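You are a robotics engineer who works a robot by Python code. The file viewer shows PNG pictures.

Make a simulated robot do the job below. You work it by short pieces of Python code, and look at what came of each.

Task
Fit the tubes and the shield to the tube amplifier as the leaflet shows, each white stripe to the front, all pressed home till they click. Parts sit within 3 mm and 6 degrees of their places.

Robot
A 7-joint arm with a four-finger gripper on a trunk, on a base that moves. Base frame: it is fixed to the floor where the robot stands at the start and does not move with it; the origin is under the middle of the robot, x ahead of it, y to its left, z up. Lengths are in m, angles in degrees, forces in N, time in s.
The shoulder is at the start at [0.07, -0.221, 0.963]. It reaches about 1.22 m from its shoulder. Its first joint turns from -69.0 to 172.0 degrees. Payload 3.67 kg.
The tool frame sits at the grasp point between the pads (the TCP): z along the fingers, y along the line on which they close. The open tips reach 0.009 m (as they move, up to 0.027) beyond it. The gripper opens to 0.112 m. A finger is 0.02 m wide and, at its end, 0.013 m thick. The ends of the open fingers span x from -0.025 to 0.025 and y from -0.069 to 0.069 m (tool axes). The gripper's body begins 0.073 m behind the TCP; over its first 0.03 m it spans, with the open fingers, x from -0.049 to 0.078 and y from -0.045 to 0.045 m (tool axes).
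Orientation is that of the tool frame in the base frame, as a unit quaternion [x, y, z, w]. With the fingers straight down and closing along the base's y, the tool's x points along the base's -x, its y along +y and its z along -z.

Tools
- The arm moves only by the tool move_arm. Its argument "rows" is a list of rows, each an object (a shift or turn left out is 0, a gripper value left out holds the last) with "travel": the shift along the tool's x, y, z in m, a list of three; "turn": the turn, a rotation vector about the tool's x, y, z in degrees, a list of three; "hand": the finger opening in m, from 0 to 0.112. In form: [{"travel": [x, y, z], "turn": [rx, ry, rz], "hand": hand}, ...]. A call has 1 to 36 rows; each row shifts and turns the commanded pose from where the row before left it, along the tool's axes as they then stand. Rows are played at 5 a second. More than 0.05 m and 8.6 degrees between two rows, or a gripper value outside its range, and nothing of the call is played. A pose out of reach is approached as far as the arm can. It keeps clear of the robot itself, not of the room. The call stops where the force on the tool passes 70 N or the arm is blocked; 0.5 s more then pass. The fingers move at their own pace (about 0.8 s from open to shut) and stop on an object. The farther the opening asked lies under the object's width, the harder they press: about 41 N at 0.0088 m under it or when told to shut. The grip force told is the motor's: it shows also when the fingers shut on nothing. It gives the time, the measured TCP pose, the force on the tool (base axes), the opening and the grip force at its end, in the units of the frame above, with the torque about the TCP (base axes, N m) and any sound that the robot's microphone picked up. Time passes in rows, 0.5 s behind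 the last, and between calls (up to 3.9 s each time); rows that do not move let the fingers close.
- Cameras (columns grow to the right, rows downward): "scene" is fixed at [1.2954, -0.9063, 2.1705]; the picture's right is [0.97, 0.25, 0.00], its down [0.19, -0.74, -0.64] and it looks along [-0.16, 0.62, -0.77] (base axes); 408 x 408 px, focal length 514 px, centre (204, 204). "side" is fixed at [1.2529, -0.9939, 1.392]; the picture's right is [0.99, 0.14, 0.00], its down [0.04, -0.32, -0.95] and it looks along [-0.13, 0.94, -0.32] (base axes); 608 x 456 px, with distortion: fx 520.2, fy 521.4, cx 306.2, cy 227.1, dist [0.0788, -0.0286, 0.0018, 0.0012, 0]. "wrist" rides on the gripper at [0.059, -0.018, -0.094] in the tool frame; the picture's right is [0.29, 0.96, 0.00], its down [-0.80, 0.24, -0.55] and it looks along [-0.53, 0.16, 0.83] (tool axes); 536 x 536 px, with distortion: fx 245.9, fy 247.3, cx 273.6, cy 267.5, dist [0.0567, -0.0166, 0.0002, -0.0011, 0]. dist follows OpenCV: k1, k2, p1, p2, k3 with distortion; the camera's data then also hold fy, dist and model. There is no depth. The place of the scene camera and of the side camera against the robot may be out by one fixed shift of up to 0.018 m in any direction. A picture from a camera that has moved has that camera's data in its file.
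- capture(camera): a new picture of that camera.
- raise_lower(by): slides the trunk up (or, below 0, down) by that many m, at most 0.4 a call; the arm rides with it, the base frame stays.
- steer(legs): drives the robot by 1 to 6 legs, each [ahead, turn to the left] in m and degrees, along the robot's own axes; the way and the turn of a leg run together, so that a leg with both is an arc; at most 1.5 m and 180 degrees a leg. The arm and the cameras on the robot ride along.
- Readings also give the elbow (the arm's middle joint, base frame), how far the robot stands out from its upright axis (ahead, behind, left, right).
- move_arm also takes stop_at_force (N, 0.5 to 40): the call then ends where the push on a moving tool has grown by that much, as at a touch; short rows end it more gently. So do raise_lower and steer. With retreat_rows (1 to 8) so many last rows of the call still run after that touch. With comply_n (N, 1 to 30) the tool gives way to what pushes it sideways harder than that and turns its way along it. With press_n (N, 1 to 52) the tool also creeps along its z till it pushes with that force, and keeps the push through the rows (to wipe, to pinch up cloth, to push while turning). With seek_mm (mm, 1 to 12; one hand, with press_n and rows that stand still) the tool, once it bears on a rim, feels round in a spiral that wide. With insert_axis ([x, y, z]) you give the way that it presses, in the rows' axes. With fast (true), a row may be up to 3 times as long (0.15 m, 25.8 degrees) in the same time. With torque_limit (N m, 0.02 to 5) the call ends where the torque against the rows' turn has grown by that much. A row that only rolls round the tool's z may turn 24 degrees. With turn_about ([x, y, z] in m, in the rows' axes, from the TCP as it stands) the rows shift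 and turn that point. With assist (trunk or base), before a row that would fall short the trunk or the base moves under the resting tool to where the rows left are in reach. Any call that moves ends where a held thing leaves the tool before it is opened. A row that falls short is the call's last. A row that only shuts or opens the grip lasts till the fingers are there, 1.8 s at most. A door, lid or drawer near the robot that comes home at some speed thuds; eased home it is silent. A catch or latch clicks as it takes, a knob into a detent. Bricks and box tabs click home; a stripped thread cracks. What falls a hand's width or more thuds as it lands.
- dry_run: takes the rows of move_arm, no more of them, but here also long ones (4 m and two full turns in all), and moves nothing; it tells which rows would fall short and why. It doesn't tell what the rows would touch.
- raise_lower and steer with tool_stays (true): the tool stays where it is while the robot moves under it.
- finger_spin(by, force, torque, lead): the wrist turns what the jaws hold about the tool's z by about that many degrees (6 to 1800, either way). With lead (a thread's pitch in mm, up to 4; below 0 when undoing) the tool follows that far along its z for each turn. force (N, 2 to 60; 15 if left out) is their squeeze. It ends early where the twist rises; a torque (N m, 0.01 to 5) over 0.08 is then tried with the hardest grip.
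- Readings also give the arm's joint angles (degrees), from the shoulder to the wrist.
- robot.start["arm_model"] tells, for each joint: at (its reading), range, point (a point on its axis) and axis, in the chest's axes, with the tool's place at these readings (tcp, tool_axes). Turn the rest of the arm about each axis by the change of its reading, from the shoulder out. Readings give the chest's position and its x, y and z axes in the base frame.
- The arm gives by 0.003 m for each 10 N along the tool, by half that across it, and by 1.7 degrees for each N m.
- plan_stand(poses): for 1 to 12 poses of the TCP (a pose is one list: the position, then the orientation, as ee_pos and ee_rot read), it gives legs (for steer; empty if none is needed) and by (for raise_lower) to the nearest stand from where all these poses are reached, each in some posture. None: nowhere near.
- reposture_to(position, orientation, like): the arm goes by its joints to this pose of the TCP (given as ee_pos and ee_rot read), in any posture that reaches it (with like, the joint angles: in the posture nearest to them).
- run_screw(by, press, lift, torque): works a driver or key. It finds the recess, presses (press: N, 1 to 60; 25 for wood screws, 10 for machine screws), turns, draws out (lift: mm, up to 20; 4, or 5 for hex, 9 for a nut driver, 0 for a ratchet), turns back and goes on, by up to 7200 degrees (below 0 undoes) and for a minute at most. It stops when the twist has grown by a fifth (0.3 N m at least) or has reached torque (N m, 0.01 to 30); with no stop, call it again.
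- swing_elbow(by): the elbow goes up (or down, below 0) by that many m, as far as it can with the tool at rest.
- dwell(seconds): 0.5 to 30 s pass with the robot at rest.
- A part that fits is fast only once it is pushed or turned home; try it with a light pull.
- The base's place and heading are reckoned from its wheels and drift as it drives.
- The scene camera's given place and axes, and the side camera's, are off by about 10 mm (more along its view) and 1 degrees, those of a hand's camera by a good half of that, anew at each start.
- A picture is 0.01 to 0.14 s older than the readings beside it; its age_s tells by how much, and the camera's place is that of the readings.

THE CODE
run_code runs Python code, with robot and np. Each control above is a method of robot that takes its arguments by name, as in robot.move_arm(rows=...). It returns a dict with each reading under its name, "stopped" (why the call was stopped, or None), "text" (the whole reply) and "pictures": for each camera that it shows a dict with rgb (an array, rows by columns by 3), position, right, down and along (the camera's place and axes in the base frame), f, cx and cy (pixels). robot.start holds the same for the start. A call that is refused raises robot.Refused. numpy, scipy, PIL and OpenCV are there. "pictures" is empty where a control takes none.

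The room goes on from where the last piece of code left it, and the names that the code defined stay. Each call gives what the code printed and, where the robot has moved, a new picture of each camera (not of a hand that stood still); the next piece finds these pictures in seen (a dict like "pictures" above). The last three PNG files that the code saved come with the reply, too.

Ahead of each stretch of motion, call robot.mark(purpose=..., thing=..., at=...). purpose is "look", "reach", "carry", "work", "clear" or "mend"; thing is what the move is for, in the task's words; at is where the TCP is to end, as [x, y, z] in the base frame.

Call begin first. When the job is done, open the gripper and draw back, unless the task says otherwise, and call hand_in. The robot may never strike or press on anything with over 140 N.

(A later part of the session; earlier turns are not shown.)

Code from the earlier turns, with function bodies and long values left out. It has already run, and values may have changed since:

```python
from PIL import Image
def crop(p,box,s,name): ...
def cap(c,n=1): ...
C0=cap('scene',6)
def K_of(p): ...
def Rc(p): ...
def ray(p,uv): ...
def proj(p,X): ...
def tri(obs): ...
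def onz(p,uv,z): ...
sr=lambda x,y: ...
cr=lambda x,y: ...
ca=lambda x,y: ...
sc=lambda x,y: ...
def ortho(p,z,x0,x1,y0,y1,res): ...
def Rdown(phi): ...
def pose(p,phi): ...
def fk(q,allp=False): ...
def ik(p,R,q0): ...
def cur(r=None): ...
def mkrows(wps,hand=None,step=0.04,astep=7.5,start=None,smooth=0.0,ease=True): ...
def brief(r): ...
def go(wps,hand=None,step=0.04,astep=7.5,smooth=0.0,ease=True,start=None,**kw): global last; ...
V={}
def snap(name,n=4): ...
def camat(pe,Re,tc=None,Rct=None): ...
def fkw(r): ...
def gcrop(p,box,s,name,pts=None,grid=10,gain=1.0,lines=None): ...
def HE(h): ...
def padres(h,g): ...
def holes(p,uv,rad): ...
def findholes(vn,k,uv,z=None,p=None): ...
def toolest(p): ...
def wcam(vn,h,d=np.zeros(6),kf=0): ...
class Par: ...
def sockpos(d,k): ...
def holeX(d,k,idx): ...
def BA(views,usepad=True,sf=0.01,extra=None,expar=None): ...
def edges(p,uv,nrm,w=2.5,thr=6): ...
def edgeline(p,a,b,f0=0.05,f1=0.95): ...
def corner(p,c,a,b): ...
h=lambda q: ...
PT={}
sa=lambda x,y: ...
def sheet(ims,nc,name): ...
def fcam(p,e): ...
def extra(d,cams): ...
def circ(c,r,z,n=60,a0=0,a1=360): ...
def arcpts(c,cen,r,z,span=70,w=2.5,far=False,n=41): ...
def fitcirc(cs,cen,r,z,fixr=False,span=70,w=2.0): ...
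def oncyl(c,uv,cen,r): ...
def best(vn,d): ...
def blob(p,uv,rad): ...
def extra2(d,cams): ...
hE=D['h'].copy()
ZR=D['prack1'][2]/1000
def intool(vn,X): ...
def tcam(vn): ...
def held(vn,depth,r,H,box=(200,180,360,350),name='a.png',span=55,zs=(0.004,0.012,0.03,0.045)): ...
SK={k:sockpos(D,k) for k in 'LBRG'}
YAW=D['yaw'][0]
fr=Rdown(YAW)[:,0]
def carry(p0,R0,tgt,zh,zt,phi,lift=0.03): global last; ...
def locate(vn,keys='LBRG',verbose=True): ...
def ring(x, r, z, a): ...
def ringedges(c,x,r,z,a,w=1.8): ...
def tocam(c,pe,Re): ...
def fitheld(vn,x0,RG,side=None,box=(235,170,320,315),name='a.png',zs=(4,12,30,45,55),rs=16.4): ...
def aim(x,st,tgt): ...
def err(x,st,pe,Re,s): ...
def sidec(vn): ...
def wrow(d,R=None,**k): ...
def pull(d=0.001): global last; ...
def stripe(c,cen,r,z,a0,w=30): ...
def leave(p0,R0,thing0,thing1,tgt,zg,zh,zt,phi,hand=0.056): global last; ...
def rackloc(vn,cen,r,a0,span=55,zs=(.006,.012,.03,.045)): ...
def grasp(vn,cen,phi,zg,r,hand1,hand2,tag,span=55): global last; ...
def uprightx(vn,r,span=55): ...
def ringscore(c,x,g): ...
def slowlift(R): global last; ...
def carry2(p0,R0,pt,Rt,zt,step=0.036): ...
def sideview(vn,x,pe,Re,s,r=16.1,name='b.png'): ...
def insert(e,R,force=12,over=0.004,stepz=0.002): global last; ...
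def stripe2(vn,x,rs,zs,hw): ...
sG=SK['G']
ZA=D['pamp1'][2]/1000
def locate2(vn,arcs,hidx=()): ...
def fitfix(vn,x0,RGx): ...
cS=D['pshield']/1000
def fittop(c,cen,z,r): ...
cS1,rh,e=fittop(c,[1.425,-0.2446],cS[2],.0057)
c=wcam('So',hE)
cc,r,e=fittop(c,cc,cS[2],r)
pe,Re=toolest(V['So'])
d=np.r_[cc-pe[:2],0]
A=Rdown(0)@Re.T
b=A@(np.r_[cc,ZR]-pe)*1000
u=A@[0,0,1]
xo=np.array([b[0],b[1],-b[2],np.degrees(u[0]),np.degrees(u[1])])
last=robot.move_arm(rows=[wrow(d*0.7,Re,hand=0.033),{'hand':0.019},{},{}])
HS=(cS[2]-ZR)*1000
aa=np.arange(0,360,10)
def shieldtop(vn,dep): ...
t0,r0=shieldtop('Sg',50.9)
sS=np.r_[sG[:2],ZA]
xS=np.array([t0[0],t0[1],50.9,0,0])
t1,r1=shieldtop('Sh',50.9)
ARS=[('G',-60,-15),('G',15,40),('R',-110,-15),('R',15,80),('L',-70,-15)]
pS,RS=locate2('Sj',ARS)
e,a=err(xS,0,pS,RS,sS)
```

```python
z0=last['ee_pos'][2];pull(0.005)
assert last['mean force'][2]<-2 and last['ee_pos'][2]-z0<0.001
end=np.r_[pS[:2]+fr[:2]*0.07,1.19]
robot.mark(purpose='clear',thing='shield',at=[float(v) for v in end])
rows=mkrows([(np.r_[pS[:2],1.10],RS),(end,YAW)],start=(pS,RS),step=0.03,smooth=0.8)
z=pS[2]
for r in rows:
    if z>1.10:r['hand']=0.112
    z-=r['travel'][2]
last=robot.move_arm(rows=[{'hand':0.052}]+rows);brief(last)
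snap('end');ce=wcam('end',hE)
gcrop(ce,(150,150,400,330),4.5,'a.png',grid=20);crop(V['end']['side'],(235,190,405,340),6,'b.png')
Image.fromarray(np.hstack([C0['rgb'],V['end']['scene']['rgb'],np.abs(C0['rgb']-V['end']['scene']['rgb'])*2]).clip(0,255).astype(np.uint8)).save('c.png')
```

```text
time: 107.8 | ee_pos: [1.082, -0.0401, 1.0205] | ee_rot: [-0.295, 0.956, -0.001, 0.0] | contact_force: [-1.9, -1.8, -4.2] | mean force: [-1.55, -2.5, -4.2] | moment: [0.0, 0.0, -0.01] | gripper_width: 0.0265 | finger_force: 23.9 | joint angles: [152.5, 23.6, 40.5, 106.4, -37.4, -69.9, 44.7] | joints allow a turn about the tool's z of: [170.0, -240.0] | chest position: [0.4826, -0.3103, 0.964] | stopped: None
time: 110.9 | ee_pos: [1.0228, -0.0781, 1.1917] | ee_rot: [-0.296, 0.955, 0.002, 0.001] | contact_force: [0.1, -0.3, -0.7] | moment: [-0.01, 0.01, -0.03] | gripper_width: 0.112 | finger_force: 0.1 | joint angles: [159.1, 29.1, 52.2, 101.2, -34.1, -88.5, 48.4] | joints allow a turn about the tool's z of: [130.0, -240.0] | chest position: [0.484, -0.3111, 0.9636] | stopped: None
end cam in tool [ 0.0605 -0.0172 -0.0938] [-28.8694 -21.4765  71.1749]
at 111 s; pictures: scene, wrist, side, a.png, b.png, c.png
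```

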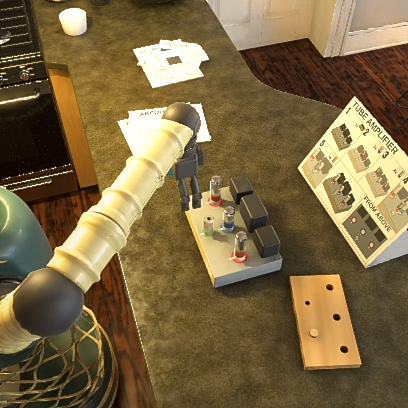

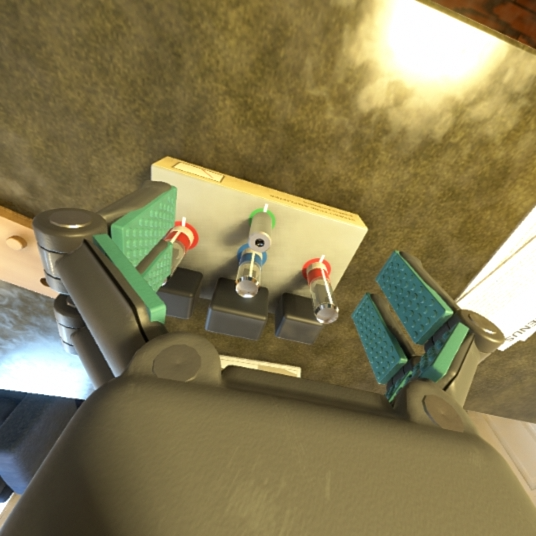

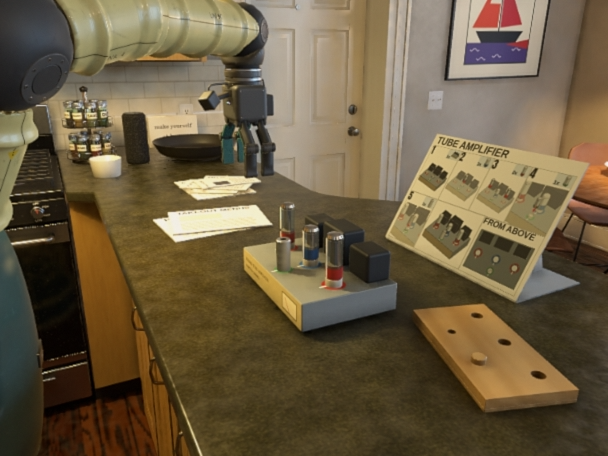

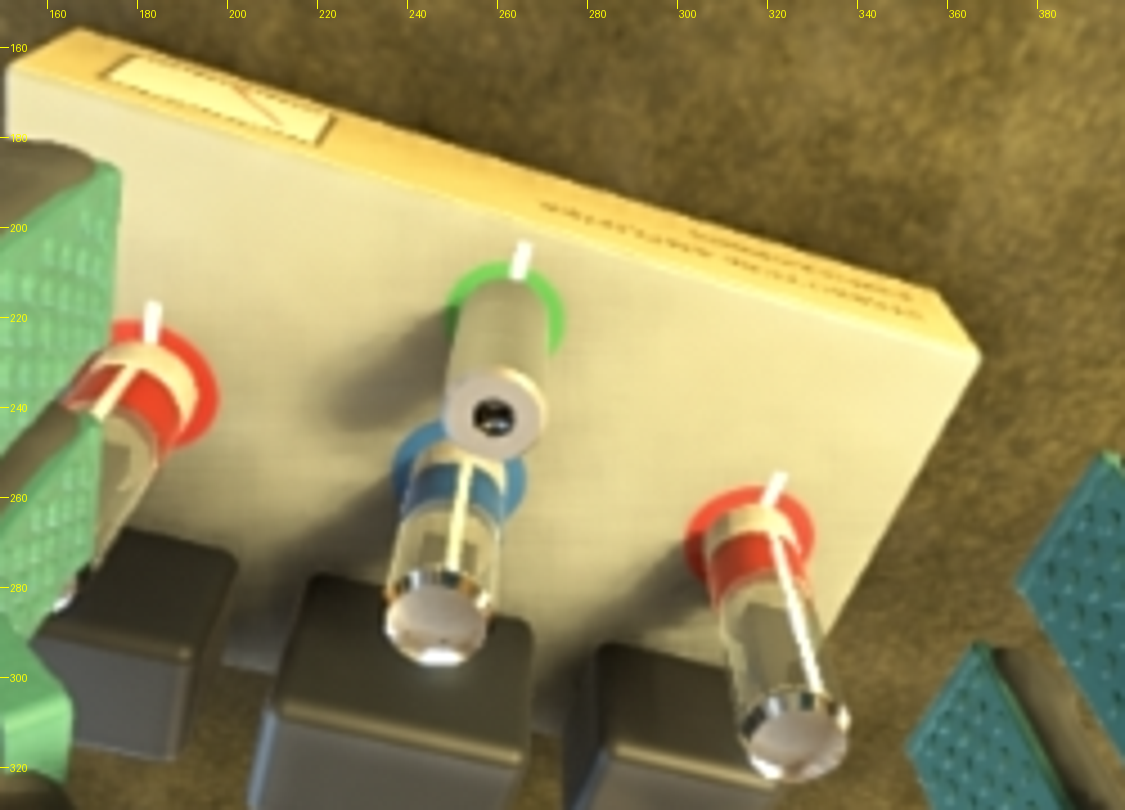

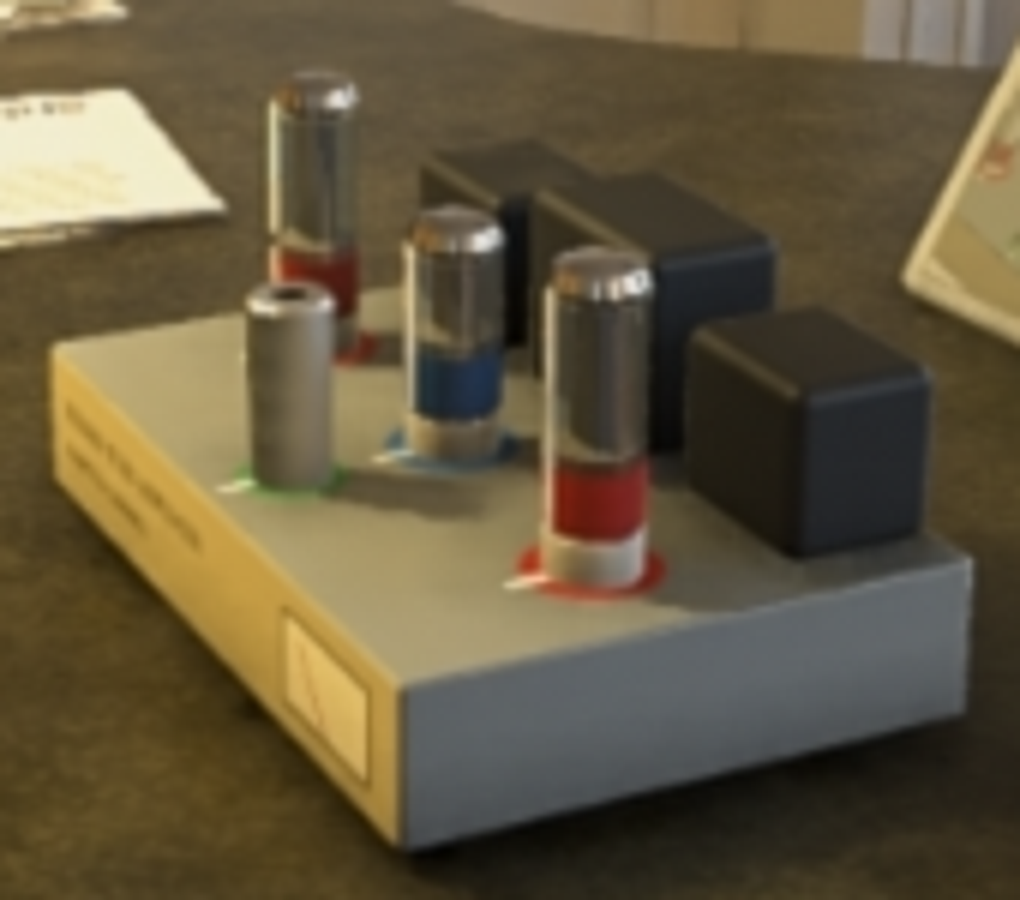

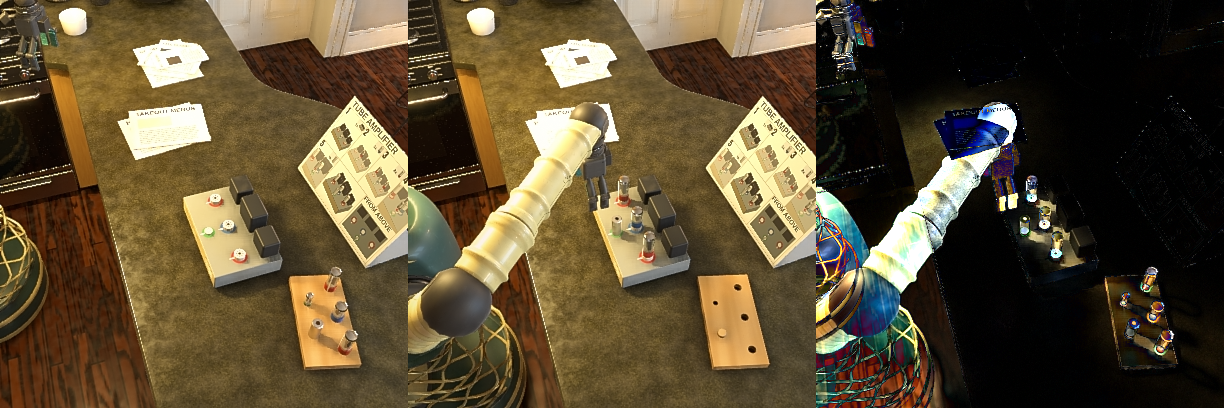

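```python
locate2('end',[('G',-80,-15),('G',15,70),('R',-100,-15),('L',-70,-15),('L',15,80)]);ce=wcam('end',hE,V['end']['d'])
for k in 'LBR':
    cc=fitcirc([ce],SK[k],.0161,SK[k][2],True,span=50)[0];print(k,np.round((cc-SK[k][:2])*1000,1),[round(stripe(ce,SK[k],.0164,SK[k][2]+z,YAW)-YAW,1) for z in(.008,.015)])
se=sidec('end')
for k,a,b in[('rack1',sr(280,310),sr(513,873)),('rack2',sr(82,332),sr(1070,805)),('rack3',sr(513,873),sr(925,670))]:
    q=corner(se,PT[k]['S'],(a[0]-.5,a[1]-.5),(b[0]-.5,b[1]-.5));print(k,np.round((onz(se,q,ZR)-onz(se,PT[k]['S'],ZR))*1000,1))
```

```text
end dev [-0.13  0.1  -0.42  0.01  0.05  0.03] holes 0 cost 3.7 63 [0.2 0.2 0.2 0.2]
L [ 0.9 -0.3] [np.float64(-0.6), np.float64(0.4)]
B [-0.4  0. ] [np.float64(0.0), np.float64(-0.4)]
R [0.4 0.1] [np.float64(-0.8), np.float64(-0.6)]
rack1 [0.1 0.7 0. ]
rack2 [0.4 0.6 0. ]
rack3 [0.2 0.8 0. ]
at 111 s; pictures: none, as the robot has not moved
```

Request:
hand_in()

```text
Handed in.
```

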